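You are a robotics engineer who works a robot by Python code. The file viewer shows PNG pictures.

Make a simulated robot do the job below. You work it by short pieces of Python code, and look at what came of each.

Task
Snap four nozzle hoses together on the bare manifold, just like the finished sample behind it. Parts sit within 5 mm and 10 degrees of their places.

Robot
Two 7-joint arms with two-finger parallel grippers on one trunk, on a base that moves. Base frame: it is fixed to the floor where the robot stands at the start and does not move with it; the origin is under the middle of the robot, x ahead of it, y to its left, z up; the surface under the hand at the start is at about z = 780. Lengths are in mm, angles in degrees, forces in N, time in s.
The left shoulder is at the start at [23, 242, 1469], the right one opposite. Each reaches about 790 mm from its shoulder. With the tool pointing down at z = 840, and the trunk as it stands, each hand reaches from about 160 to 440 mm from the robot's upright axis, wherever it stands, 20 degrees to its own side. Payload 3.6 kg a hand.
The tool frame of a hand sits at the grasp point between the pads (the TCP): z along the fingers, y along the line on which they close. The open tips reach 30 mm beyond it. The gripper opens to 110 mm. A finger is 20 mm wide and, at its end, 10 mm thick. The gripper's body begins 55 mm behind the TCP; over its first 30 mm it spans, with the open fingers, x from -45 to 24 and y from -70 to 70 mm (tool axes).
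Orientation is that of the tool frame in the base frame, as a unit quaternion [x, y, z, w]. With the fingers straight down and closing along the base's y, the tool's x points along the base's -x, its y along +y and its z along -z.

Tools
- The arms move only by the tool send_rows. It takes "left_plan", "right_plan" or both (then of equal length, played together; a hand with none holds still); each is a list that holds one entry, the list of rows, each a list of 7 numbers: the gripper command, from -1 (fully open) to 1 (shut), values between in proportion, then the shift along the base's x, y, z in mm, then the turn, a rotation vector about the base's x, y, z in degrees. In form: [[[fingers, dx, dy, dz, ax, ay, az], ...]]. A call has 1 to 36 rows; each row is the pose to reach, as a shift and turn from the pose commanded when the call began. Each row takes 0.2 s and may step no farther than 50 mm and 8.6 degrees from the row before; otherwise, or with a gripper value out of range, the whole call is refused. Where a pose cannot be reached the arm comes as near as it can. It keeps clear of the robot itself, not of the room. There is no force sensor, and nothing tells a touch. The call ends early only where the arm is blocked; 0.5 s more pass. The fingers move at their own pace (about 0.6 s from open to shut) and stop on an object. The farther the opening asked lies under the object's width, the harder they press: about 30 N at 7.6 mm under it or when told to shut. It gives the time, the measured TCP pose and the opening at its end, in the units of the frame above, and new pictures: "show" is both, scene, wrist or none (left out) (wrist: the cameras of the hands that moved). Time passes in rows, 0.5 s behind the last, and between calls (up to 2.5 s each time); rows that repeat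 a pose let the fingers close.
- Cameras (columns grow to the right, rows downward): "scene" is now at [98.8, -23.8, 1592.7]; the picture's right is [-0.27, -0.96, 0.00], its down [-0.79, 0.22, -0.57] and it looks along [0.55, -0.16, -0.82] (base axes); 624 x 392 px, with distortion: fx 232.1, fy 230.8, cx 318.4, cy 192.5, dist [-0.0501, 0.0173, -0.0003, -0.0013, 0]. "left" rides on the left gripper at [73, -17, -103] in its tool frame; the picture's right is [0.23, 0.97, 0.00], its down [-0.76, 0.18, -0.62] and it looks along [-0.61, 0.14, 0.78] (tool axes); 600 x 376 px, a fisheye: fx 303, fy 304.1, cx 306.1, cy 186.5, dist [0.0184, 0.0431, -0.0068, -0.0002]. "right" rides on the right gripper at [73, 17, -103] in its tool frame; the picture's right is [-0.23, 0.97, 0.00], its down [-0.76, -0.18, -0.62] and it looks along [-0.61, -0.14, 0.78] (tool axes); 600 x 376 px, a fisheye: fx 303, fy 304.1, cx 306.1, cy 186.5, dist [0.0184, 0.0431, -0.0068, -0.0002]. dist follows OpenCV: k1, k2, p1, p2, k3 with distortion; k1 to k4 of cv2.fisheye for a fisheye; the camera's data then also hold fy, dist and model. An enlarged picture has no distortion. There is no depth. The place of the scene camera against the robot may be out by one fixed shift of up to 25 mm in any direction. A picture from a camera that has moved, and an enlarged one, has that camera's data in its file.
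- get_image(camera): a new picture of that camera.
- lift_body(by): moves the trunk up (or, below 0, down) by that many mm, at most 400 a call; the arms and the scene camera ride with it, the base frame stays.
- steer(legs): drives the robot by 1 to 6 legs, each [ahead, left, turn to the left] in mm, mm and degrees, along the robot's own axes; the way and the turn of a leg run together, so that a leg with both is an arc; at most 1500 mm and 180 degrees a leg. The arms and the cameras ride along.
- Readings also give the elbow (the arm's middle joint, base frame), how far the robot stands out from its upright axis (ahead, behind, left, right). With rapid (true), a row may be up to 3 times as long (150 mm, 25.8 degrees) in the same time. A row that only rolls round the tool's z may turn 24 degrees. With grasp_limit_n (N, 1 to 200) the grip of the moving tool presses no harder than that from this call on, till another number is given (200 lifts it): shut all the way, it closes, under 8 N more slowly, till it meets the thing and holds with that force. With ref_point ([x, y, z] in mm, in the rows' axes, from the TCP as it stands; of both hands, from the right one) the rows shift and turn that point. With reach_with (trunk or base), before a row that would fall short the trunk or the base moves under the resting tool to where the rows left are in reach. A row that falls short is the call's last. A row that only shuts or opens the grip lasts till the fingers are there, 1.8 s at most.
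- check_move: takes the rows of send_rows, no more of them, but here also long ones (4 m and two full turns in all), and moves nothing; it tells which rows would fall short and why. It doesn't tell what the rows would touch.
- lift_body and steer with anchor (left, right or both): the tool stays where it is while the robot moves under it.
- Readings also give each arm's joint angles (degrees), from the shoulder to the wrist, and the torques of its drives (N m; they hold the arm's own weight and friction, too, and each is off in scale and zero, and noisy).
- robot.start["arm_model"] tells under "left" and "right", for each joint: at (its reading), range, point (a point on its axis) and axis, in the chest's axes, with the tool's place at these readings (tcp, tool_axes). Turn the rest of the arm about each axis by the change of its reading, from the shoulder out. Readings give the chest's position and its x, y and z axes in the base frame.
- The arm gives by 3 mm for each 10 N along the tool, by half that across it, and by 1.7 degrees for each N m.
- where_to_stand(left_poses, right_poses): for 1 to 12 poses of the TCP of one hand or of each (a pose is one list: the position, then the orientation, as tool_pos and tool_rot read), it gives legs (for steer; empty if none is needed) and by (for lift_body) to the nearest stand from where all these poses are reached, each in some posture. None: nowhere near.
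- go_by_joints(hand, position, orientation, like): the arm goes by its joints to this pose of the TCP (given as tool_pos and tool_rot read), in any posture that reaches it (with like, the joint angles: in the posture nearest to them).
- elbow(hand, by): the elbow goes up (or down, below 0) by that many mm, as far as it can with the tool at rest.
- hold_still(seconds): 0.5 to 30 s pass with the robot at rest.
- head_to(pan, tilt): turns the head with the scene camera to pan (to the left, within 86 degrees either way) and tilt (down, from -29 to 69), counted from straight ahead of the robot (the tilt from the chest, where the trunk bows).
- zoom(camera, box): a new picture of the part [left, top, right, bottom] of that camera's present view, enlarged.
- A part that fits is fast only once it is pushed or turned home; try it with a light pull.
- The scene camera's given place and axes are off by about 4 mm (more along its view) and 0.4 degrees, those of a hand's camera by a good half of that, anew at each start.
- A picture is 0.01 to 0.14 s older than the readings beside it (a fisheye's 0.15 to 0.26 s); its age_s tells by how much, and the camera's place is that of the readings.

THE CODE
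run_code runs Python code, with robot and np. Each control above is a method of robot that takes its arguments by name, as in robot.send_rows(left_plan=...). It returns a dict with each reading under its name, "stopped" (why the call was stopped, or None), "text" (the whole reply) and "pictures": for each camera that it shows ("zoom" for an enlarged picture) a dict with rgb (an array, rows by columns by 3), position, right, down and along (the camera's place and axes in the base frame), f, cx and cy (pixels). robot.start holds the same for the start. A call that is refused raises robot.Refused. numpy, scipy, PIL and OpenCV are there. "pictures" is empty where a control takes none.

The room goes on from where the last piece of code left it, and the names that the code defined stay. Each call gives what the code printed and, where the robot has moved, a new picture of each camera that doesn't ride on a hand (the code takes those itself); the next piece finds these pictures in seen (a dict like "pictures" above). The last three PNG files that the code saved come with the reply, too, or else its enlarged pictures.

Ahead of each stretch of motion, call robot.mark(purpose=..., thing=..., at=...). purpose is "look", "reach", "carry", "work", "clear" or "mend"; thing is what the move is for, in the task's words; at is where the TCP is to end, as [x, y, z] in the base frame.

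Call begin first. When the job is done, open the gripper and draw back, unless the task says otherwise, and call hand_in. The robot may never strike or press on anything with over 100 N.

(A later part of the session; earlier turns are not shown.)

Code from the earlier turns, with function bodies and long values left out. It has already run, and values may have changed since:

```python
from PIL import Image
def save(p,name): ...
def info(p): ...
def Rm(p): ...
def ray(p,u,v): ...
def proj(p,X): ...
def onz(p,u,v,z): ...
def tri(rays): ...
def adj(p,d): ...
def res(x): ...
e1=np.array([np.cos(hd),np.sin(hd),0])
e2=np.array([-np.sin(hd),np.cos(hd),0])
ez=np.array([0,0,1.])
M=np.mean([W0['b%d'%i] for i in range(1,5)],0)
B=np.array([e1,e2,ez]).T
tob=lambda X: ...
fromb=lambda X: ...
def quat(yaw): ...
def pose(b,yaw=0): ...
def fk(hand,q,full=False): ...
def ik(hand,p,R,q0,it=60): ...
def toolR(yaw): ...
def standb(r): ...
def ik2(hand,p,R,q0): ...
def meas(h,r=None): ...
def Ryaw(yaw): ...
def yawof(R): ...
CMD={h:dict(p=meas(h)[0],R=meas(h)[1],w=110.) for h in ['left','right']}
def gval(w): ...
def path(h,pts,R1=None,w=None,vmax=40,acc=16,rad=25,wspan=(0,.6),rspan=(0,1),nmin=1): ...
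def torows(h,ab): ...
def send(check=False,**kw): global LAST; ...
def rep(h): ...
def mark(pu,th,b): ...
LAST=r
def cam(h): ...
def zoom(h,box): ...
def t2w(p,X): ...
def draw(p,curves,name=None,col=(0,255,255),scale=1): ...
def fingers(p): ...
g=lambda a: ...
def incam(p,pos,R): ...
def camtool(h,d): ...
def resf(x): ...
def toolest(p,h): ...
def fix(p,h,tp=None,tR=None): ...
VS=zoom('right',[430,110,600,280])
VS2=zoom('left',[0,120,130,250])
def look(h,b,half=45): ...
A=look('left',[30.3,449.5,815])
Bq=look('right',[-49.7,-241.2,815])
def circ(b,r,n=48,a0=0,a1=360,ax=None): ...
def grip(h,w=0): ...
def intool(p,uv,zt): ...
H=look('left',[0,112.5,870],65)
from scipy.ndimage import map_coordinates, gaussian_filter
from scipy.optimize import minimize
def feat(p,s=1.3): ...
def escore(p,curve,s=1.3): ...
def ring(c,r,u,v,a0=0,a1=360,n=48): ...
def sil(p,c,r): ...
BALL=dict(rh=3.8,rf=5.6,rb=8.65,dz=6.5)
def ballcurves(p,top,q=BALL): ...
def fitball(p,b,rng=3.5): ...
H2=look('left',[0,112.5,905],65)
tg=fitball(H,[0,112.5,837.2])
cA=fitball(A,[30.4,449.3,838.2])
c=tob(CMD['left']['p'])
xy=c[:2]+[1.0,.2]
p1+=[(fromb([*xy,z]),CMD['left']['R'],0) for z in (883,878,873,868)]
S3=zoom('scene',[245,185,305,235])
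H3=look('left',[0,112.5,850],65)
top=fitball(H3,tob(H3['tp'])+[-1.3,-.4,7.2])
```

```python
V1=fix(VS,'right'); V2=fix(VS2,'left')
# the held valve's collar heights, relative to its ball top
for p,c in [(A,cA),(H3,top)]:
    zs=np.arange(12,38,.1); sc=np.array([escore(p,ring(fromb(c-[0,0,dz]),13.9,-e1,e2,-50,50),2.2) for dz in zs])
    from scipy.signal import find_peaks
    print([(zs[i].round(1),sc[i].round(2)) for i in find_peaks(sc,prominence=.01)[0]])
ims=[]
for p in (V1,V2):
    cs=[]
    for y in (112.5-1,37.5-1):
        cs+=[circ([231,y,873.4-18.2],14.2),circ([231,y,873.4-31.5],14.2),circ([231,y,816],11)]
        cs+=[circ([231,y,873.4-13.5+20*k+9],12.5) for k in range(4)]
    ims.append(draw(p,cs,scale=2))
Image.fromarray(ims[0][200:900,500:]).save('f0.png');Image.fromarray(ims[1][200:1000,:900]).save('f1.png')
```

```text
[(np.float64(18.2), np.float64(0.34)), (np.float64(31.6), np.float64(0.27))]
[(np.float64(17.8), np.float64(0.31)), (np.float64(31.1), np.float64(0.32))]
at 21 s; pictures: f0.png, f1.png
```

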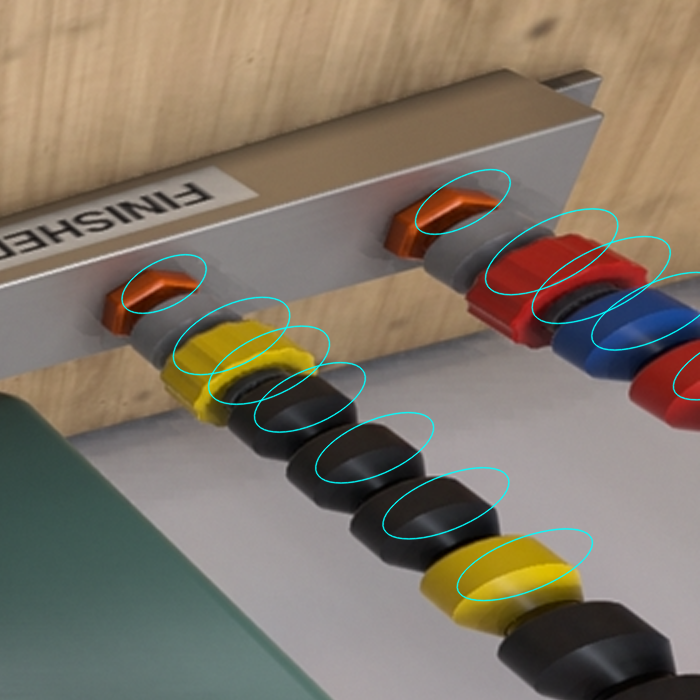

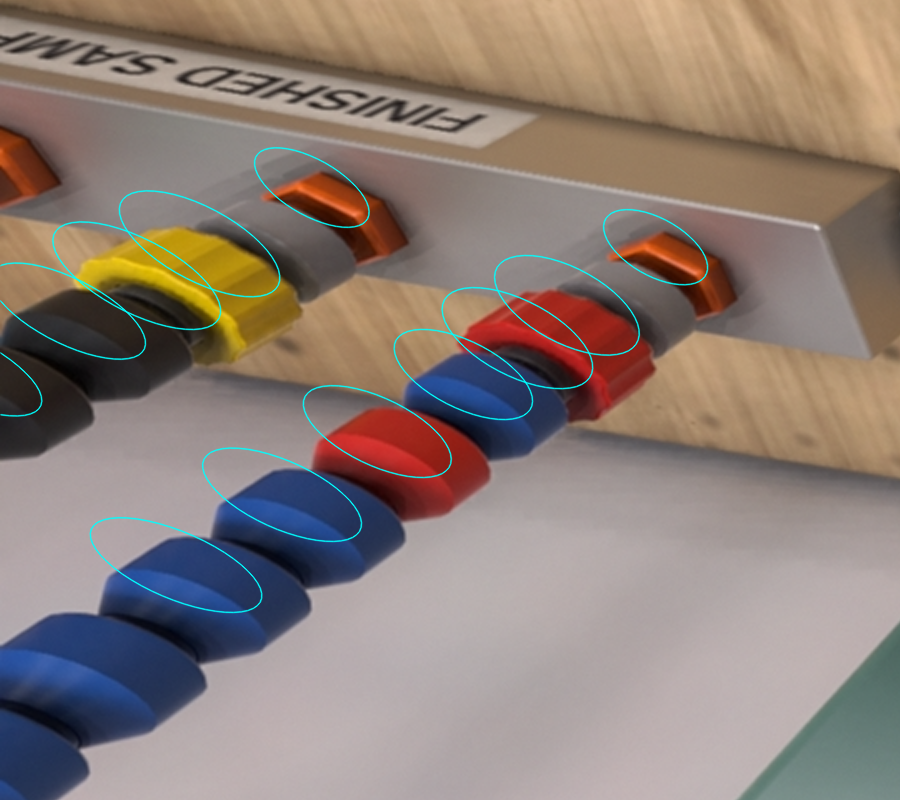

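```python
def arc(p,b,r,span=60):
    d=(p['position']-fromb(b)); d[2]=0; d/=np.linalg.norm(d); return ring(fromb(b),r,d,np.cross(ez,d),-span,span,24)
def smp(p,x):
    cs=[]
    for y in (112.5,37.5):
        b=np.array([x[0],y+x[1],x[2]])
        cs+=[arc(p,b-[0,0,18],14,90),arc(p,b-[0,0,31.4],14,80)]
        for k in range(4 if (y<100)==(p is V1) else 1): cs+=[arc(p,b+[0,0,x[3]+20*k],12.4,80),arc(p,b+[0,0,x[4]+20*k],12.4,80)]
    return cs
best=None
for z0 in (866,869,872,875):
  for xx in (237,240,243):
    x0=np.array([xx,0,z0,-11,-2.]); f=lambda x:-sum(escore(p,c,1.3) for p in (V1,V2) for c in smp(p,x))
    s=minimize(f,x0,method='Nelder-Mead',options=dict(initial_simplex=np.vstack([x0,x0+1.5*np.eye(5)]),maxfev=400))
    if best is None or s.fun<best.fun: best=s
    print(s.fun.round(3),s.x)
Image.fromarray(draw(V1,smp(V1,best.x),scale=2)[200:900,500:]).save('f0.png');Image.fromarray(draw(V2,smp(V2,best.x),scale=2)[200:1000,:900]).save('f1.png')
```

```text
-10.841 [241.1  -2.4 872.3 -16.1  -9.7]
-10.868 [241.   -2.1 872.5 -15.3  -9.8]
-11.415 [242.   -0.8 870.6  -9.2  -9.2]
-12.608 [240.7  -2.2 872.5  -9.7  -9.7]
-10.048 [240.9  -1.9 872.6  -9.7  -5.5]
-11.36 [240.8  -2.2 872.5  -9.8  -0.8]
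-11.36 [240.8  -2.2 872.5  -9.8  -0.8]
-11.36 [240.8  -2.2 872.5  -9.8  -0.8]
-11.36 [240.8  -2.2 872.5  -9.8  -0.8]
-11.36 [240.8  -2.2 872.5  -9.8  -0.8]
-11.36 [240.8  -2.2 872.5  -9.8  -0.8]
-11.36 [240.8  -2.2 872.5  -9.8  -0.8]
at 21 s; pictures: f0.png, f1.png
```

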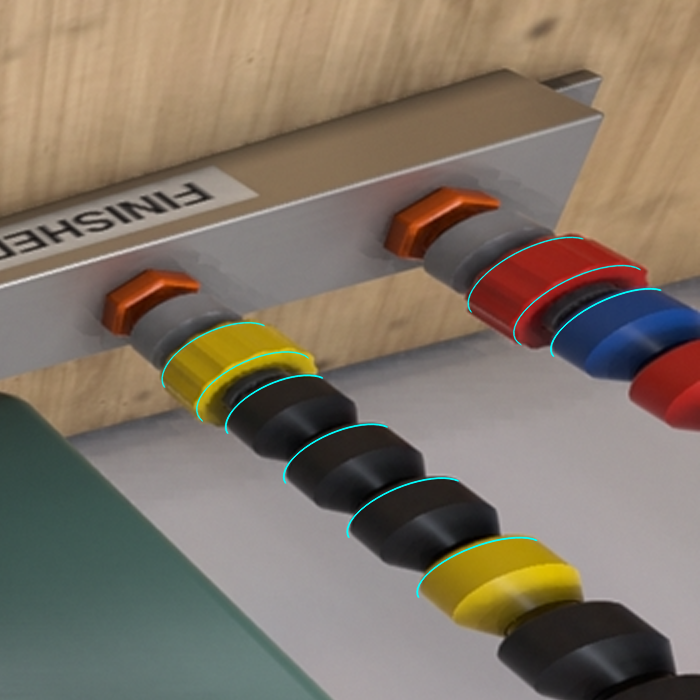

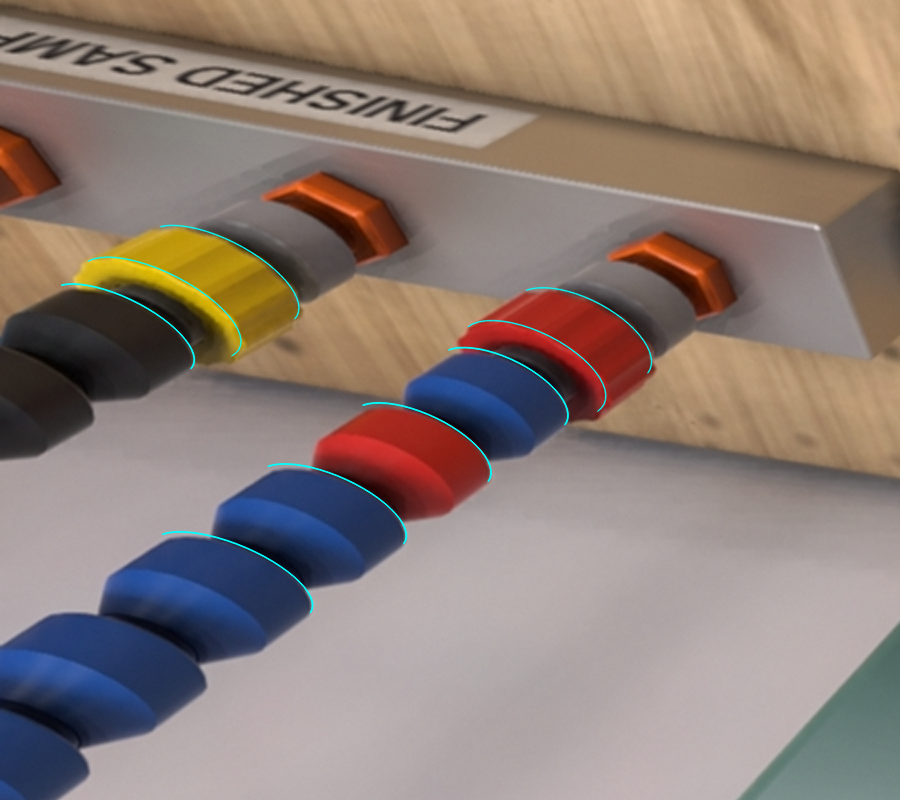

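```python
send(left=[(fromb([*xy,z]),CMD['left']['R'],0) for z in (865,870)]); print(LAST['left_joint torques'])
H3=look('left',[0,112.5,850],65); print(tob(H3['tp']),yawof(H3['tR']))
top=fitball(H3,tob(H3['tp'])+[-1.3,-.4,7.2]); print('held top rel',top-tob(H3['tp']))
draw(H3,ballcurves(H3,fromb(top)),'f0.png')
```

```text
left t 21.2 at [ -0.3 111.7 865.8] err [-1.3 -1.  -4.2] rot [ 0.1  0.2 -0.4] w 27.4 q [  47   21  -55   98   93 -131  103]
[12.76, 0.28, 9.67, 5.74, -0.49, -0.17, -0.07]
[  0.2 111.3 866.2] [ 0.   0.2 -0.4]
held top rel [-1.2 -0.4  7.2]
at 21 s; pictures: scene, f0.png
```

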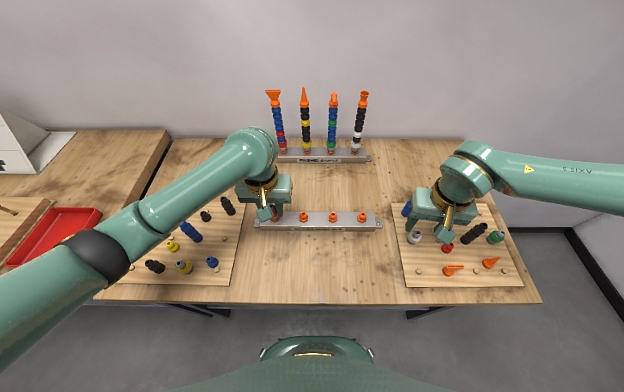

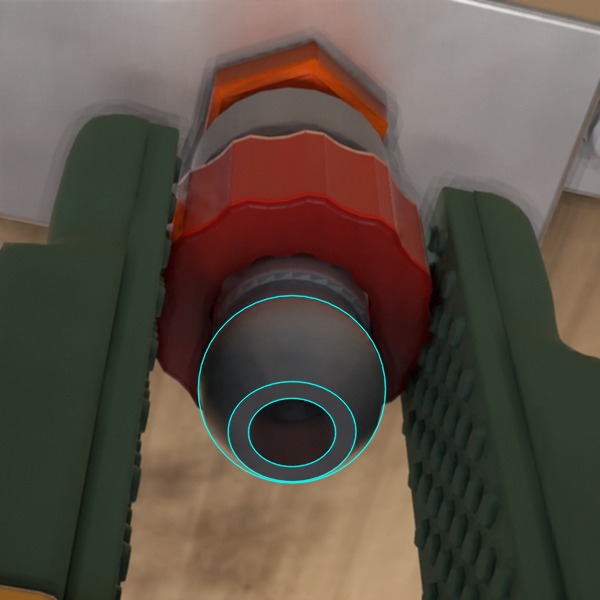

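```python
def clear(h,thing,z,w=50):
    c=CMD[h]; b=tob(c['p']); mark('clear',thing,[b[0],b[1],z])
    pre=[(c['p']-ez*2,c['R'],w),(c['p']-ez*2,c['R'],w)]
    return send(**{h:pre+[(p,R,w) for p,R,_ in path(h,[[b[0],b[1],z]],vmax=30,acc=12)]})
clear('left','red valve',918)
C=look('left',[0,112.5,850],55); t1=fitball(C,[0,112,873.2]); print('H1 top',t1)
mark('reach','white valve',[-50.2,-240.7,830])
send(left=path('left',[[-100,265,918],[-129.4,310.4,884]],w=55,rad=40),right=path('right',[[-50.2,-240.7,860],[-50.2,-240.7,830]],vmax=25,acc=10))
grip('right')
G=look('right',[-50,-241,815],60); top=fitball(G,[-50.4,-240.4,838.2]); print('held',top,top-tob(G['tp']))
A=look('left',[-129.4,310.4,815]); cA=fitball(A,[-129.4,310.4,838.2]); print('yvalve',cA,tob(A['tp']))
Image.fromarray(np.hstack([draw(C,ballcurves(C,fromb(t1))),draw(G,ballcurves(G,fromb(top))),draw(A,ballcurves(A,fromb(cA)))])).save('f0.png')
Image.fromarray(np.hstack([zoom('scene',[90,150,230,290])['rgb'],zoom('scene',[380,150,520,290])['rgb']])).save('f1.png')
```

```text
left t 22.9 at [  1.6 113.2 919.6] err [0.6 0.5 1.6] rot [ 0.1  0.2 -0.4] w 49.7 q [  54   23  -57  102  106 -137  113]
H1 top [  0.3 111.7 873.2]
left t 25.1 at [-128.9  310.3  884.1] err [ 0.5 -0.1  0.1] rot [-0.   0.2 -0.1] w 54.6 q [  17   63  -33  131   94 -113   87]
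right t 25.1 at [ -50.  -242.1  829.5] err [ 0.2 -1.4 -0.5] rot [-0.2  0.1 -0.2] w 55.0 q [  70   53  -97  111 -140   83 -130]
right t 26.4 at [ -50.6 -241.8  829.8] err [-0.4 -1.1 -0.2] rot [-0.2  0.1 -0.2] w 27.2 q [  70   53  -97  111 -140   83 -130]
held [ -51.6 -241.7  838.2] [-0.5  0.6  8.5]
yvalve [-130.4  309.   838.2] [-128.8  310.2  884.2]
at 26 s; pictures: scene, f0.png, f1.png
```

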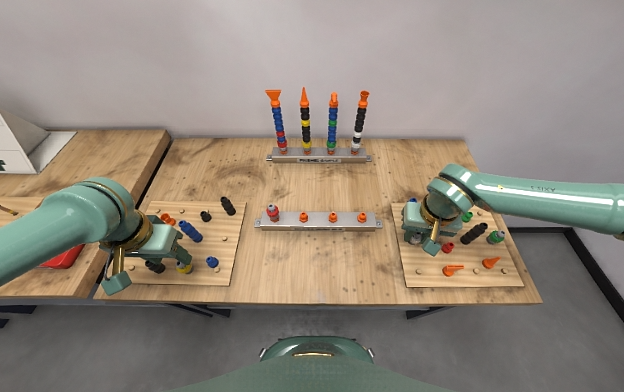

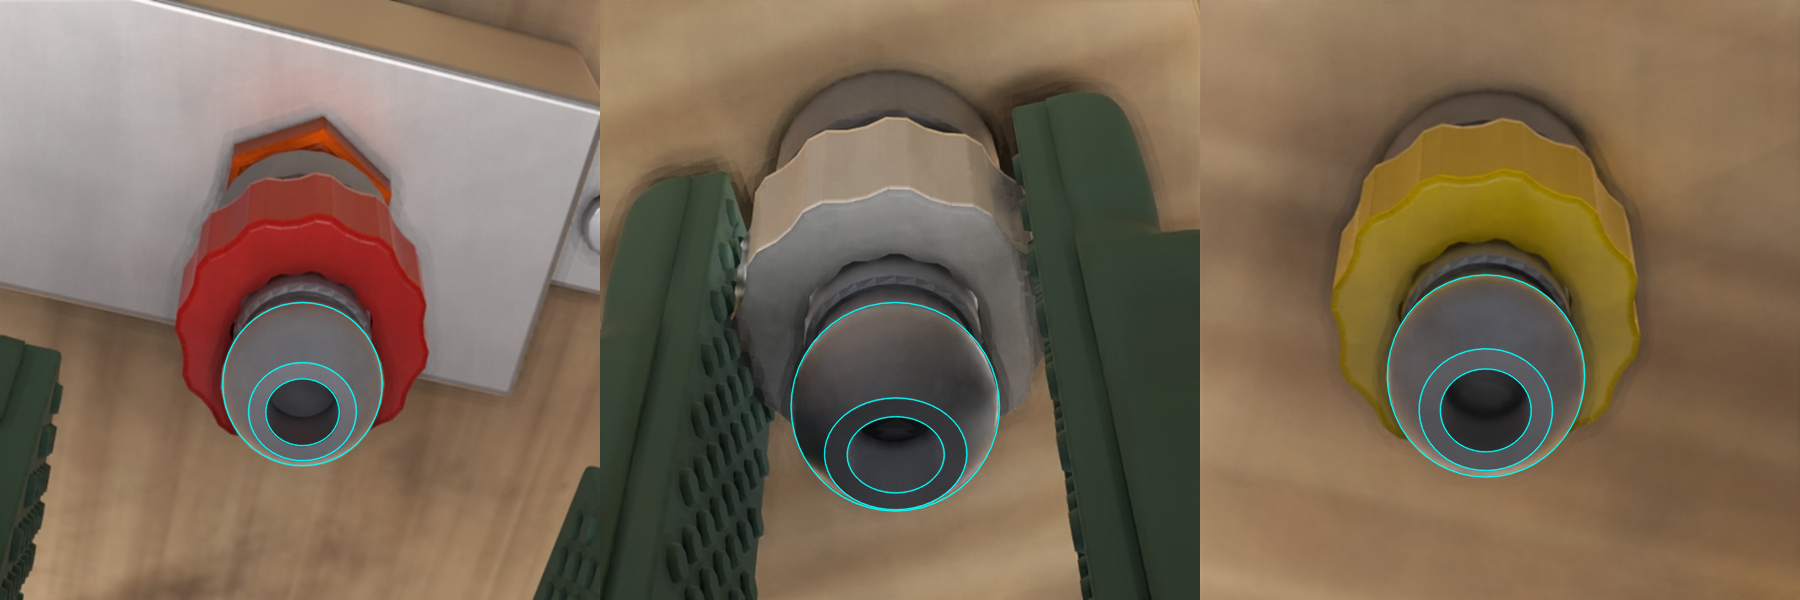

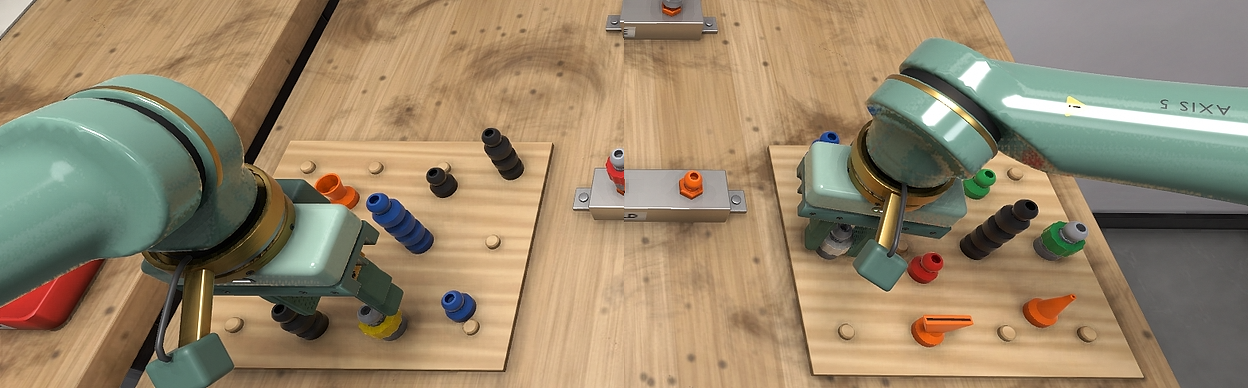

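```python
TOP={1:np.array([0.1,111.6,873.2]),2:np.array([0,36.7,837.2]),3:np.array([0,-38.2,837.2]),4:np.array([0,-113.1,837.2])}
HELD={'right':top-tob(G['tp'])}
def skirt(p,top,dz,r=12.4,span=55):
    """x offset of the lowest skirt rim from the axis through the ball top, along the camera's direction"""
    d=p['tR'].apply([1,0,0]); d[2]=0; d/=np.linalg.norm(d)
    os_=np.arange(-3,3,.05); sc=[escore(p,arc(p,top-[0,0,dz]+(d@B)*o,r,span)) for o in os_]
    o=os_[np.argmax(sc)]; return o,arc(p,top-[0,0,dz]+(d@B)*o,r,span)
def align(h,k,dz,r=12.4):
    tp=tob(meas(h)[0])
    H=look(h,TOP[k],40); tp=tob(H['tp']); H2=look(h,tp+HELD[h]-[0,0,dz*.45],int(np.clip(35+dz*.8,60,100)))
    tg=fitball(H,TOP[k]); top=fitball(H2,tp+HELD[h]); o,cv=skirt(H2,top,dz,r)
    print('target',tg,'held rel',top-tp,'skirt off toward cam',round(o,2),'shift',(tg-top)[:2],'tp',tp,yawof(H['tR']))
    Image.fromarray(np.hstack([draw(H,ballcurves(H,fromb(tg))),draw(H2,ballcurves(H2,fromb(top))+[cv])])).save('f0.png')
    return (tg-top)[:2]
for p,c in [(A,cA),(G,top)]: print(skirt(p,c,46)[0])
mark('carry','white valve',[0.5,-113.7,923])
send(right=path('right',[[-50.2,-240.7,930],[0.5,-113.7,930],[0.5,-113.7,923]],rad=45))
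sh=align('right',4,46)
```

```text
0.19999999999998863
-1.0658141036401503e-14
right t 28.4 at [  -1.4 -113.9  922.6] err [-1.9 -0.2 -0.4] rot [ 0.1 -0.1 -0.1] w 27.2 q [  83   32  -94  105 -134   99 -126]
target [   0.1 -111.7  837.2] held rel [-0.5  0.6  8.5] skirt off toward cam -0.1 shift [1.4 2.4] tp [  -0.8 -114.8  922.7] [  0.1  -0.2 -10.1]
at 28 s; pictures: scene, f0.png
```

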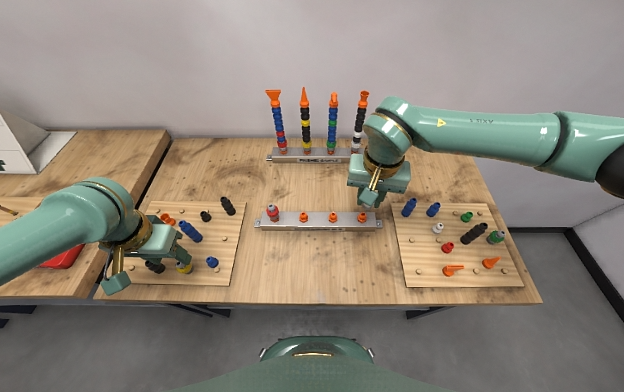

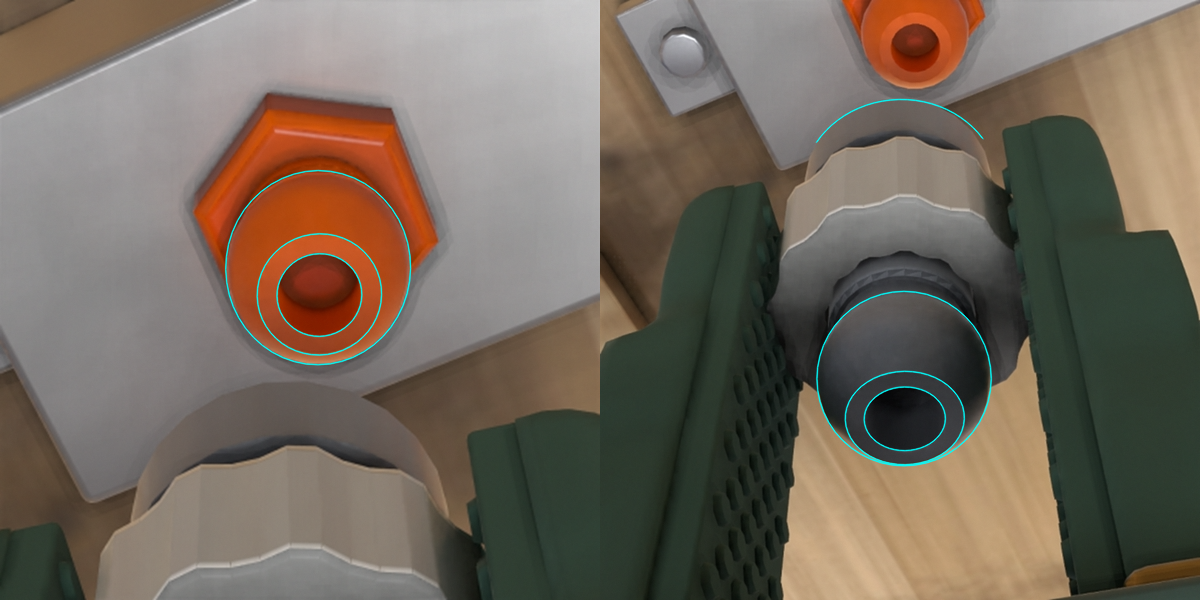

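```python
def press(h,thing,sh,zseat,over=6,pull=4):
    c=CMD[h]; b=tob(c['p']); xy=b[:2]+sh; mark('work',thing,[*xy,zseat])
    p1=path(h,[[*xy,(b[2]+zseat+18)/2],[*xy,zseat+18]],vmax=22,acc=12)
    p1+=[(fromb([*xy,z]),c['R'],0) for z in np.linspace(zseat+12,zseat-over,5)]
    r=send(**{h:p1}); z1=tob(toolest(zoom(h,[250,100,350,200]),h)[0])[2]
    print('pressed z',round(z1,1),'expected',round(zseat,1))
    if r['stopped'] or abs(z1-zseat)>2.5: print('NOT AT SEAT'); return False
    r=send(**{h:[(fromb([*xy,z]),c['R'],0) for z in (z1-1,z1+pull)]}); z2=tob(toolest(zoom(h,[250,100,350,200]),h)[0])[2]
    ok=z2-z1<1.8; print('pulled z',round(z2,1),'holds' if ok else 'LOOSE?'); return ok
ok=press('right','white valve',sh,873.2-8.5)
H3=look('right',[0,-112,850],65); top=fitball(H3,tob(H3['tp'])+HELD['right']); print(top,top-tob(H3['tp'])); draw(H3,ballcurves(H3,fromb(top)),'f0.png')
```

```text
right t 30.5 at [   0.5 -111.7  864.4] err [-1.4 -0.4  5.7] rot [ 0.  -0.1 -0.2] w 27.1 q [  77   30  -96   98 -137   92 -126]
pressed z 865.0 expected 864.7
right t 31.4 at [   0.4 -112.   866.6] err [-1.5 -0.8 -2.4] rot [-0.   0.  -0.2] w 27.1 q [  76   30  -95   99 -138   93 -126]
pulled z 866.2 holds
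[  -0.2 -112.5  874.7] [-0.6  0.4  8.5]
at 31 s; pictures: scene, f0.png
```

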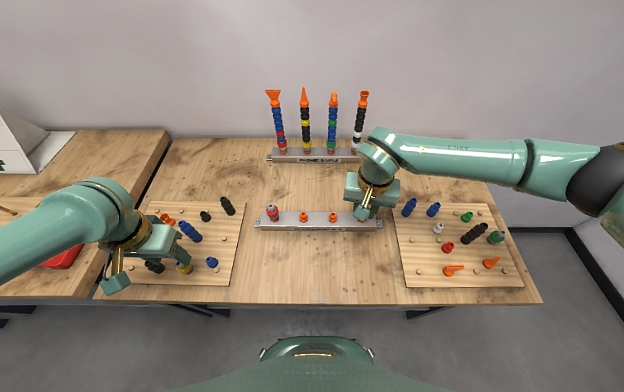

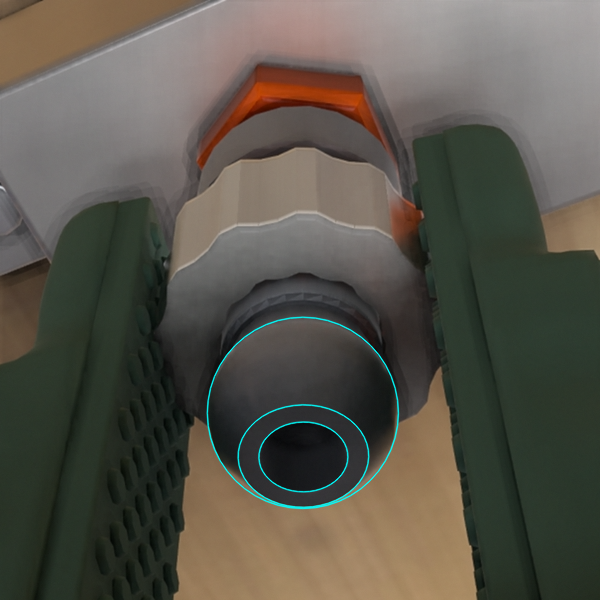

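```python
PARTS={'blue1':(-113.4,252,820.3),'yvalve':(-130.4,309.3,838.2),'black2':(-130,380,840.3),'yel1':(-77,362,820.3),'blue4':(-50,309.6,880.3),'black3':(30.3,239.5,860.3),'black1':(9,301.5,820.3),
'flare':(-9,397,825),'elbow':(-49.5,450,828),'gvalve':(-50,-450.7,838.2),'cone':(-109.5,-419,834.5),'black4':(-50,-380.7,880.3),'red1':(-73,-323.4,820.3),'white1':(-20.5,-312.4,820.3),'green1':(13.3,-402,820.3),
'blue3':(30,-240.7,860.3),'blue2':(30.2,-310.5,840.3),'fan':(-130.5,-310.7,828)}
PARTS={k:np.array(v,float) for k,v in PARTS.items()}
def cloud(name,b,z0=787):
    t=np.linspace(0,2*np.pi,20,endpoint=False); P=[]
    for z in np.r_[np.arange(z0,b[2],5),b[2]]:
        r=8.7 if z>b[2]-14 else (14.3 if 'valve' in name else 12.5)
        if name=='flare': r=12.5
        P+=[[b[0]+r*np.cos(a),b[1]+r*np.sin(a),z] for a in t]
    if name=='fan': P+=[[b[0],b[1]+y,b[2]] for y in (-21,-14,14,21)]
    if name=='elbow': P+=[[b[0]-x,b[1],b[2]] for x in (15,22,30)]
    return np.array(P)
def boxes(h,w):
    cy=-17 if h=='left' else 17; o=[]
    for s in (1,-1):
        o+=[('tip',(-10,10),sorted((s*w/2,s*(w/2+10))),(10,30)),('fing',(-11,11),sorted((s*w/2,s*(w/2+22))),(-55,10))]
    return o+[('body',(-45,24),(-70,70),(-140,-55)),('cam',(50,115),(cy-25,cy+25),(-150,-85))]
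def clearance(h,p,R,w,skip=(),held=None):
    best=(1e9,)
    obs_={n:cloud(n,b) for n,b in PARTS.items() if n not in skip}; obs_.update({'H%d'%k:cloud('valve' if TOP[k][2]<880 else 'h',TOP[k],815) for k in TOP if 'H%d'%k not in skip})
    bx=boxes(h,w)+([('held',(-14,14),(-14,14),(0,held))] if held else [])
    for n,P in obs_.items():
        Q=R.inv().apply(M+P@B.T-p)
        for nm,*lim in bx:
            lim=np.array(lim,float); d=np.linalg.norm(np.maximum(0,np.maximum(lim[:,0]-Q,Q-lim[:,1])),axis=1).min()
            if d<best[0]: best=(round(float(d),1),nm,n)
    return best
TOP[4]=np.array([0,-112.2,873.4])
ORDER=[('left','yvalve',2),('right','gvalve',3),('left','blue1',1),('right','red1',1),('left','black1',4),('right','white1',4),('left','black3',2),('right','blue3',3),('left','yel1',2),('right','green1',3),('left','blue4',1),('right','black4',4),('left','black2',2),('right','blue2',3),('left','flare',4),('right','cone',2),('left','elbow',3),('right','fan',1)]
def gz(n): return 830 if 'valve' in n else {'2':821,'3':821,'4':840}.get(n[-1],820.5)
done=[]; yaws=[-90,-70,-50,-35,-20,0,20,35,50,70]; print(yaws)
for h,n,k in ORDER:
    done.append(n); print(h,n,[clearance(h,fromb([*PARTS[n][:2],gz(n)]),Ryaw(y),44,done)[0] for y in yaws])
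```

```text
[-90, -70, -50, -35, -20, 0, 20, 35, 50, 70]
left yvalve [5.0, 4.7, 4.7, 12.9, 13.7, 6.0, 7.0, 6.3, 4.7, 4.7]
right gvalve [13.7, 26.1, 21.5, 8.8, 4.7, 4.7, 4.7, 4.7, 4.7, 10.7]
left blue1 [24.9, 4.1, 6.9, 4.8, 0.0, 9.7, 25.6, 30.6, 30.6, 22.1]
right red1 [0.0, 0.4, 5.0, 0.0, 0.0, 0.0, 0.0, 0.0, 0.0, 1.9]
left black1 [0.0, 0.0, 11.5, 15.2, 15.2, 8.4, 9.1, 7.9, 0.0, 0.0]
right white1 [0.0, 0.0, 0.0, 0.0, 0.0, 0.0, 18.4, 19.1, 10.6, 0.0]
left black3 [37.5, 25.7, 25.7, 25.7, 33.6, 46.0, 27.4, 24.8, 27.9, 20.7]
right blue3 [36.8, 33.4, 30.1, 19.6, 12.8, 13.3, 12.8, 19.4, 29.9, 42.0]
left yel1 [0.0, 4.8, 3.8, 0.0, 0.0, 0.0, 0.0, 0.0, 0.0, 0.0]
right green1 [0.0, 9.0, 24.3, 25.3, 25.2, 25.2, 19.5, 6.9, 0.0, 0.0]
left blue4 [57.6, 49.9, 40.5, 39.4, 40.0, 40.6, 50.1, 49.4, 50.7, 50.1]
right black4 [22.8, 16.8, 17.5, 18.0, 25.2, 37.5, 46.9, 50.1, 45.1, 35.1]
left black2 [56.9, 46.4, 41.0, 42.3, 41.0, 47.3, 54.8, 60.3, 61.7, 57.9]
right blue2 [84.1, 79.9, 82.1, 102.4, 93.0, 86.3, 83.4, 89.0, 86.8, 89.6]
left flare [29.5, 40.2, 46.3, 40.1, 32.7, 18.3, 9.4, 10.1, 9.0, 15.4]
right cone [76.3, 77.5, 69.4, 58.4, 49.4, 44.4, 45.2, 45.2, 48.3, 56.1]
left elbow [279.9, 276.4, 255.9, 247.3, 245.8, 255.0, 255.4, 255.5, 232.6, 213.4]
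right fan [117.5, 145.7, 150.7, 154.5, 148.6, 141.6, 149.6, 163.7, 177.9, 173.1]
at 31 s; pictures: none, as the robot has not moved
```

```python
def pathclear(h,ab,skip=(),held=None):
    prev=(CMD[h]['p'],); best=(1e9,)
    for p,R,w in ab:
        for t in (.5,1):
            c=clearance(h,prev[0]+(p-prev[0])*t,R,max(w,25),skip,held)
            if c[0]<best[0]: best=c
        prev=(p,)
    return best
def go(skip={},held={},minc=4,**kw):
    for h in kw:
        c=pathclear(h,kw[h],skip.get(h,()),held.get(h)); print(h,'rows',len(kw[h]),'clearance',c)
        assert c[0]>=minc,'too near'
    t=send(check=True,**kw)
    assert t.startswith('every row'),t
    return send(**kw)
def heldfit(h,n):
    G=look(h,PARTS[n]-[0,0,20],60); top=fitball(G,PARTS[n]); HELD[h]=top-tob(G['tp']); print(n,'held',top,HELD[h]); return draw(G,ballcurves(G,fromb(top)))
def locate(h,n):
    A=look(h,PARTS[n]-[0,0,12],42); c=fitball(A,PARTS[n]); print(n,'found',c,'was',PARTS[n],'hand',tob(A['tp'])); PARTS[n]=c; return draw(A,ballcurves(A,fromb(c)))
def show(ims,name='f0.png'): Image.fromarray(np.hstack(ims)).save(name)
clear('right','white valve',920)
mark('reach','yellow valve',[-130.4,309.2,832])
go(left=path('left',[[-130.6,309.2,860],[-130.6,309.2,832]],Ryaw(-12),50,vmax=25,acc=10,rspan=(0,.7)),right=path('right',[[-20,-250,932],[-50,-450.7,932],[-50,-450.7,884]],Ryaw(-55),52,rad=35,rspan=(0,.85)),skip={'left':['yvalve']})
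grip('left')
show([heldfit('left','yvalve'),locate('right','gvalve')])
```

```text
right t 32.8 at [  -0.3 -112.5  918.9] err [-2.2 -1.2 -1.1] rot [-0.   0.   0.1] w 49.8 q [  82   32  -94  104 -135   98 -127]
left rows 5 clearance (10.1, 'fing', 'blue1')
right rows 12 clearance (18.7, 'tip', 'H4')
left t 35.6 at [-131.8  309.3  832.1] err [-1.2  0.1  0.1] rot [-0.2 -0.  -0.1] w 49.6 q [  11   58  -33  125   83 -108   68]
right t 35.6 at [ -51.  -449.   883.7] err [-1.   1.7 -0.3] rot [ 0.1 -0.  -0.2] w 52.0 q [  70   80  -88  103 -123   80 -122]
left t 36.2 at [-131.3  309.3  831.6] err [-0.7  0.1 -0.4] rot [-0.2 -0.  -0.1] w 26.8 q [  11   58  -33  124   83 -108   68]
yvalve held [-131.6  309.3  838.2] [-0.4 -0.4  6.1]
gvalve found [ -50.4 -450.   838.2] was [ -50.  -450.7  838.2] hand [ -50.8 -450.1  883.8]
at 36 s; pictures: scene, f0.png
```

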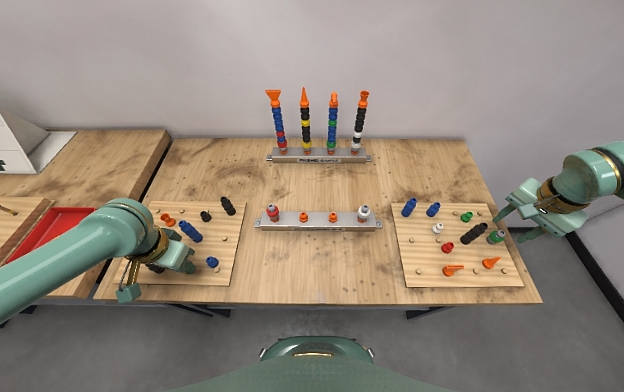

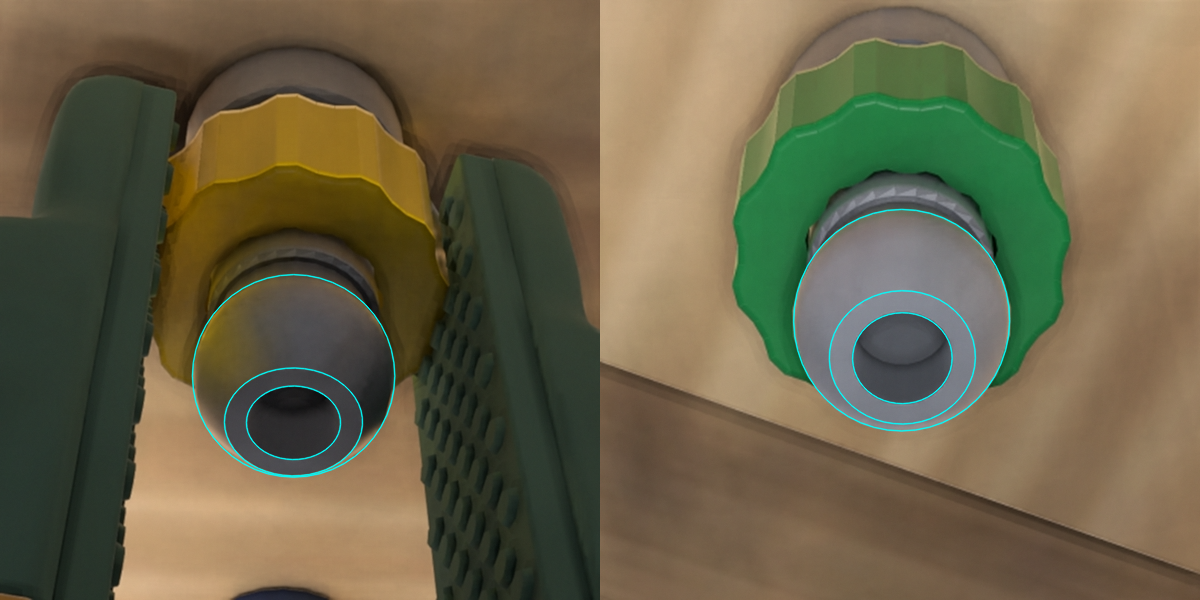

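```python
def carry(h,n,thing,k,zc,zh,yaw=None,via=[],rad=45,below=None,bias=(0,0),rspan=(.15,.9)):
    c=CMD[h]; b=tob(c['p']); R1=c['R'] if yaw is None else Ryaw(yaw)
    HELD[h]=((R1*c['R'].inv()).apply(B@HELD[h]))@B
    xy=TOP[k][:2]-HELD[h][:2]+np.array(bias); hb=PARTS.pop(n,None)
    below=below or b[2]-787
    mark('carry',thing,[*xy,zh])
    pts=[[b[0],b[1],zc]]+via+([[*xy,zc]] if abs(zc-zh)>.5 else [])+[[*xy,zh]]
    try: go(**{h:path(h,pts,R1,rad=rad,rspan=rspan)},held={h:below})
    except AssertionError:
        PARTS[n]=hb; HELD[h]=((c['R']*R1.inv()).apply(B@HELD[h]))@B; raise
carry('left','yvalve','yellow valve',2,937,926)
sh=align('left',2,46)
```

```text
left rows 13 clearance (17.9, 'fing', 'blue1')
left t 39.2 at [  0.3  38.5 927.6] err [-0.1  1.4  1.6] rot [-0.1 -0.1 -0.1] w 26.8 q [  57   12  -61   95  105 -139  107]
target [ -0.8  36.6 837.2] held rel [-0.4 -0.3  6.1] skirt off toward cam -0.2 shift [-0.4 -1.4] tp [ -0.   38.3 927.5] [ -0.2  -0.1 -12.1]
at 39 s; pictures: scene, f0.png
```

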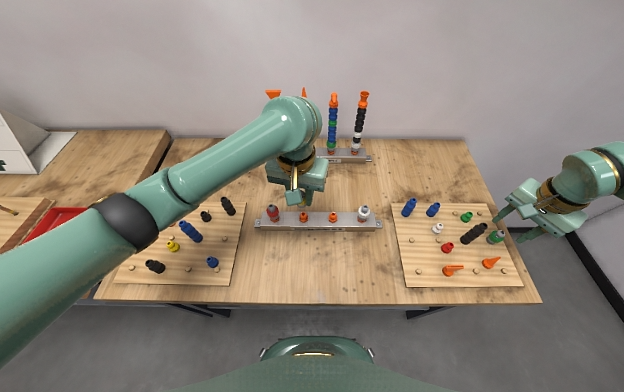

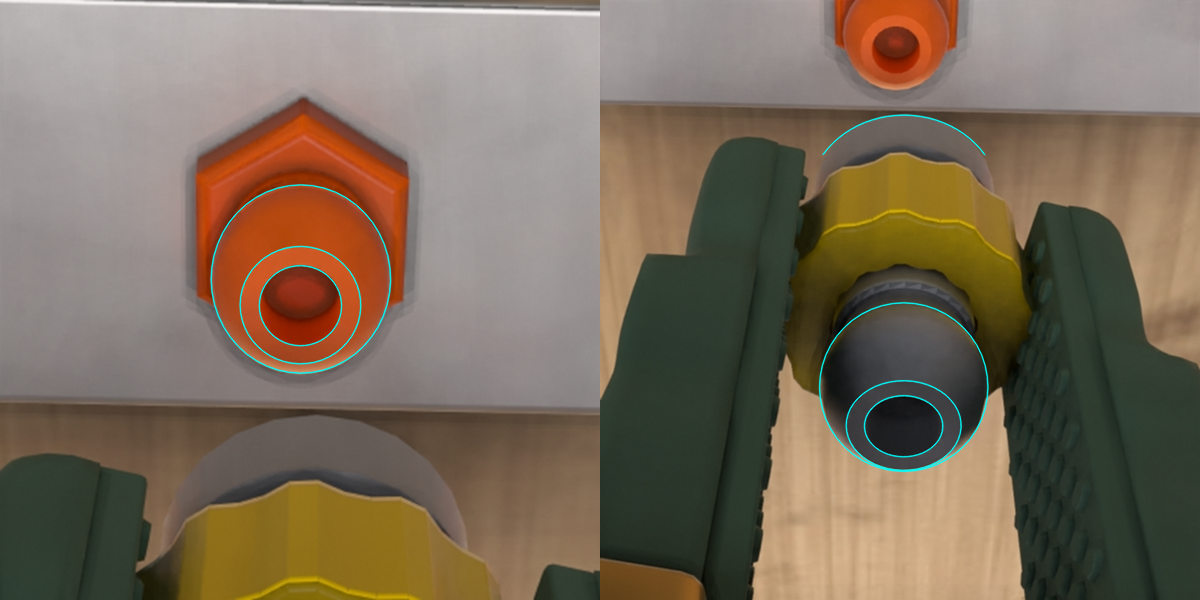

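```python
BIAS={'left':np.array([-.2,0]),'right':np.array([-1.1,-.5])}
def hedge(h,sh):
    tp=toolest(zoom(h,[250,100,350,200]),h)[0]; err=((tp-CMD[h]['p'])@B)[:2]; return sh+.6*(err-BIAS[h])
def seated(h,k,ztop):
    C=look(h,[*TOP[k][:2],ztop-15],55); t=fitball(C,[*TOP[k][:2],ztop]); print('H',k,'top',t); TOP[k]=t; return draw(C,ballcurves(C,fromb(t)))
ok=press('left','yellow valve',hedge('left',sh),873.2-HELD['left'][2],pull=4.5)
assert ok
clear('left','yellow valve',920); im=seated('left',2,873.2)
g_=PARTS['gvalve']; mark('reach','green valve',[*g_[:2],831])
xy=g_[:2]-BIAS['right']*.5
go(left=path('left',[[-95,215,920],[*PARTS['blue1'][:2],866]],Ryaw(25),48,rad=50),right=path('right',[[*xy,860],[*xy,831]],vmax=25,acc=10),skip={'right':['gvalve']})
grip('right')
show([im,heldfit('right','gvalve'),locate('left','blue1')])
```

```text
left t 41.4 at [  1.1  37.3 867.7] err [1.2 0.8 6.6] rot [-0.2 -0.1 -0.1] w 26.8 q [  49    9  -58   89   89 -131   95]
pressed z 867.9 expected 867.1
left t 42.3 at [ -1.5  37.7 874.1] err [-1.3  1.3  1.7] rot [-0.2 -0.  -0.1] w 26.8 q [  50   10  -58   90   91 -132   97]
pulled z 874.4 LOOSE?
Traceback (most recent call last):
  File "code35", line 8, in <module>
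    assert ok
           ^^
AssertionError
at 42 s; pictures: scene, 115_zoom.png, 117_zoom.png, 119_zoom.png
```

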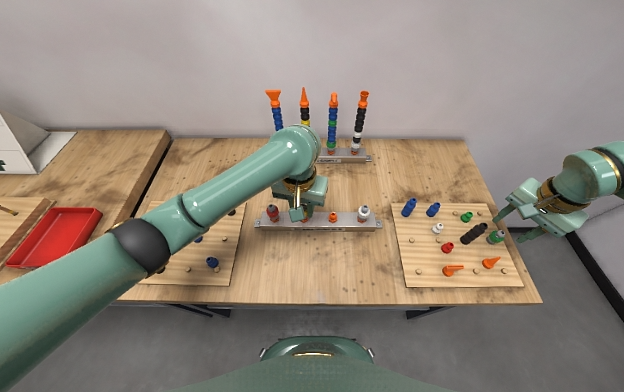

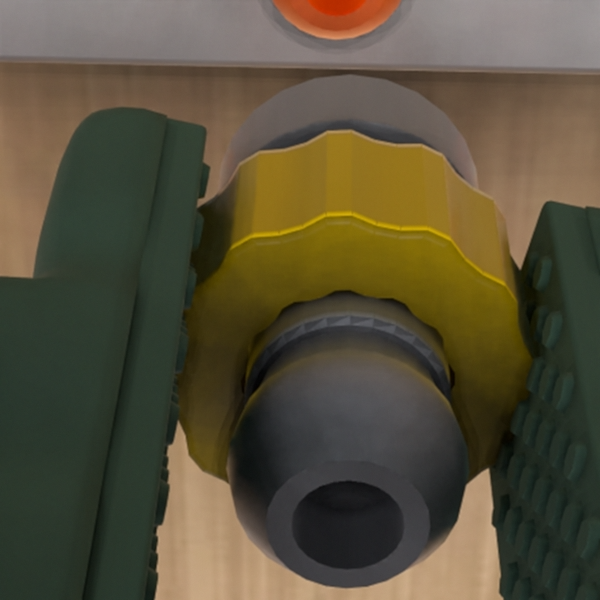

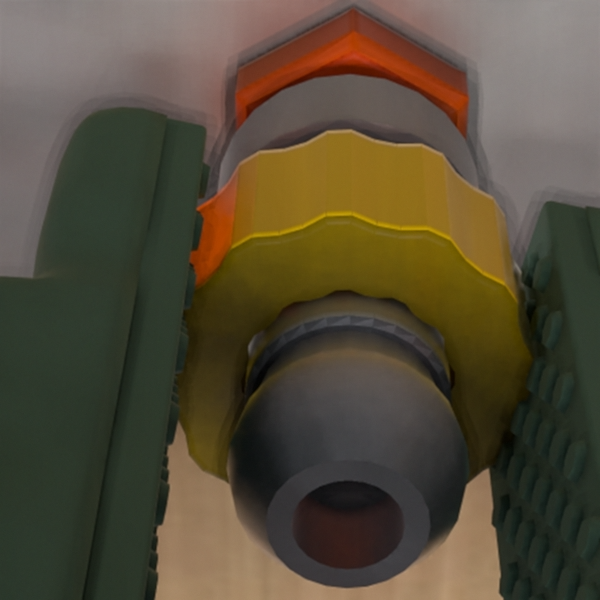

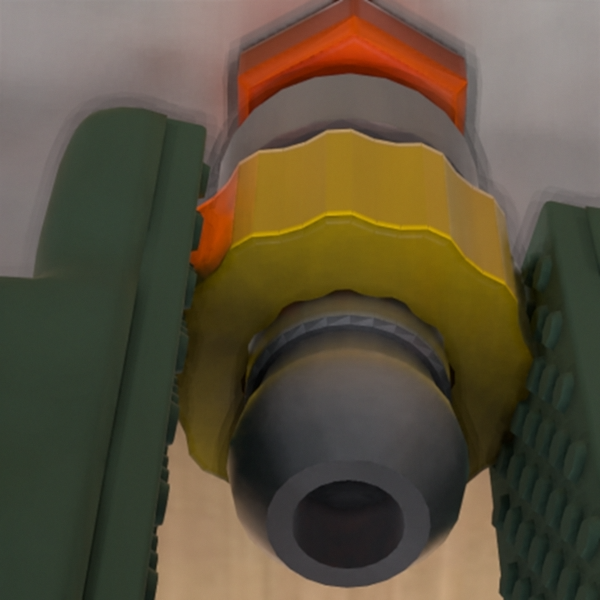

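```python
import glob,os
def zest(h): return tob(toolest(zoom(h,[250,100,350,200]),h)[0])[2]
c=CMD['left']; xy=tob(c['p'])[:2]; mark('work','yellow valve',[*xy,867])
send(left=[(fromb([*xy,z]),c['R'],0) for z in (867,861,857,856.5)]); z1=zest('left'); print(z1,LAST['left_joint torques'])
send(left=[(fromb([*xy,z]),c['R'],0) for z in (z1-3,z1+3)]); z2=zest('left'); print(z2,LAST['left_joint torques'])
print(sorted(os.listdir('.'),key=os.path.getmtime)[-60:])
```

```text
left t 43.2 at [  0.2  37.3 867.5] err [ 0.3  0.9 11. ] rot [-0.1 -0.1 -0.1] w 26.8 q [  49    9  -58   89   89 -131   95]
867.5627426308663 [4.21, -0.21, 1.83, 0.7, -0.39, 0.9, 0.0]
left t 44.0 at [  0.2  38.  868. ] err [ 0.4  1.6 -2.6] rot [-0.2 -0.  -0.1] w 26.8 q [  49    9  -58   90   89 -132   96]
868.4566024711328 [12.92, -2.96, 8.86, 6.52, -0.3, 0.27, 0.07]
['now.json', 'printed.txt', 'sample.png', 'left.png', 'right.png', 'r0.png', 's1.png', 's2.png', 'man.png', 'rb.png', 'rm.png', 'l0.png', 'll.png', 'rl.png', 'hand.png', 'man2.png', 'sample2.png', 'ms.png', 'left2.png', 'right2.png', 'w.png', 'sample3.png', 'f1.png', 'f0.png', '.new', '.shown', '.mark', 'pics', '.link']
at 44 s; pictures: scene, 122_zoom.png, 124_zoom.png
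```

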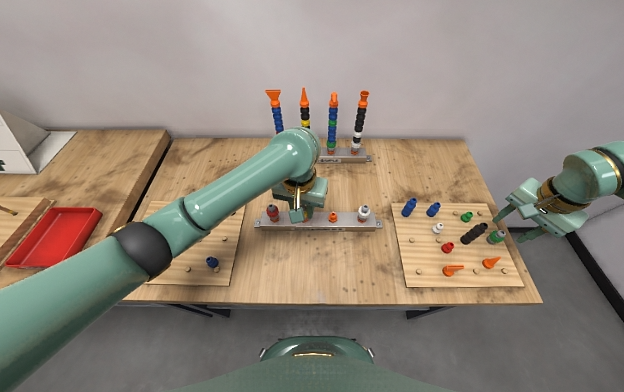

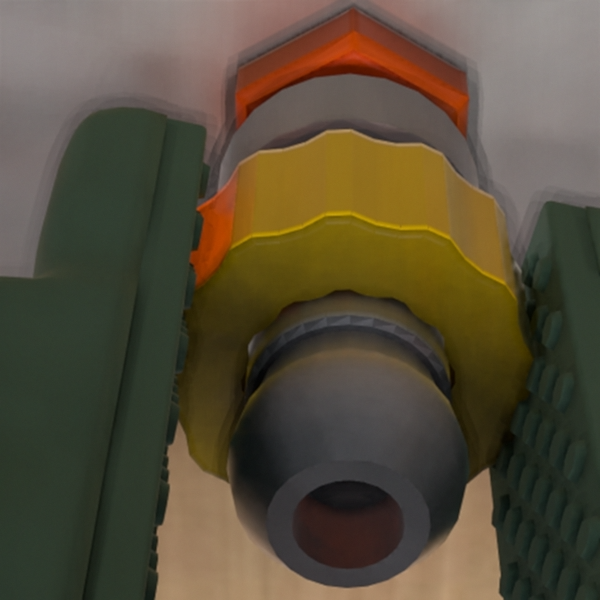

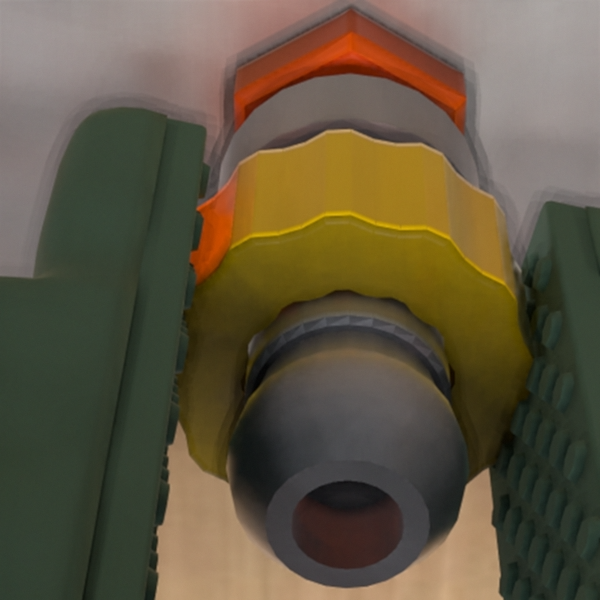

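```python
def press(h,thing,sh,zseat,over=10,pull=4):
    c=CMD[h]; b=tob(c['p']); ze=zest(h)-b[2]; xy=b[:2]+sh; mark('work',thing,[*xy,zseat]); zc=zseat-ze
    p1=path(h,[[*xy,(b[2]+zc+18)/2],[*xy,zc+18]],vmax=22,acc=12)
    p1+=[(fromb([*xy,zc+dz]),c['R'],0) for dz in (11,5,-1,-over*.7,-over)]
    r=send(**{h:p1}); P1=zoom(h,[240,85,360,205]); z1=tob(toolest(P1,h)[0])[2]
    print('free err',round(ze,1),'pressed z',round(z1,1),'expected',round(zseat,1),'force',round((z1-ze-zc+over)*3.33),LAST[h+'_joint torques'])
    if r['stopped'] or abs(z1-zseat)>2.5: print('NOT AT SEAT'); show([P1['rgb']],'p.png'); return False
    r=send(**{h:[(fromb([*xy,z1-ze+dz]),c['R'],0) for dz in (-3,pull)]}); P2=zoom(h,[240,85,360,205]); z2=tob(toolest(P2,h)[0])[2]
    ok=z2-z1<1.8; print('pulled z',round(z2,1),'holds' if ok else 'LOOSE?',LAST[h+'_joint torques']); show([P1['rgb'],P2['rgb']],'p.png'); return ok
clear('left','yellow valve',920); im=seated('left',2,873.4)
g_=PARTS['gvalve']; mark('reach','green valve',[*g_[:2],831])
xy=g_[:2]-BIAS['right']*.5
go(left=path('left',[[-95,215,920],[*PARTS['blue1'][:2],866]],Ryaw(25),48,rad=50),right=path('right',[[*xy,860],[*xy,831]],vmax=25,acc=10),skip={'right':['gvalve']})
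grip('right')
show([im,heldfit('right','gvalve'),locate('left','blue1')])
```

```text
left t 45.4 at [  0.2  36.8 919.8] err [ 0.3  0.4 -0.2] rot [-0.1 -0.1 -0.1] w 50.1 q [  56   11  -60   94  103 -139  106]
H 2 top [  2.   36.8 873.4]
left rows 9 clearance (16.6, 'tip', 'H2')
right rows 5 clearance (22.4, 'fing', 'green1')
left t 47.7 at [-114.   253.7  866.3] err [-0.6  1.7  0.3] rot [-0.1  0.2 -0.1] w 48.0 q [  28   53  -47  127   92 -118  122]
right t 47.7 at [ -50.6 -450.6  831. ] err [-0.8 -0.8  0. ] rot [-0.  -0.1 -0. ] w 52.0 q [  64   75  -90   97 -123   71 -119]
right t 48.6 at [ -51.  -452.7  829.3] err [-1.1 -2.9 -1.7] rot [ 0.1 -0.  -0. ] w 27.7 q [  64   75  -90   97 -123   71 -119]
gvalve held [ -51.2 -450.8  838.2] [-0.2  1.1  8.7]
blue1 found [-113.8  252.2  820.3] was [-113.4  252.   820.3] hand [-113.8  253.4  866.8]
at 49 s; pictures: scene, f0.png
```

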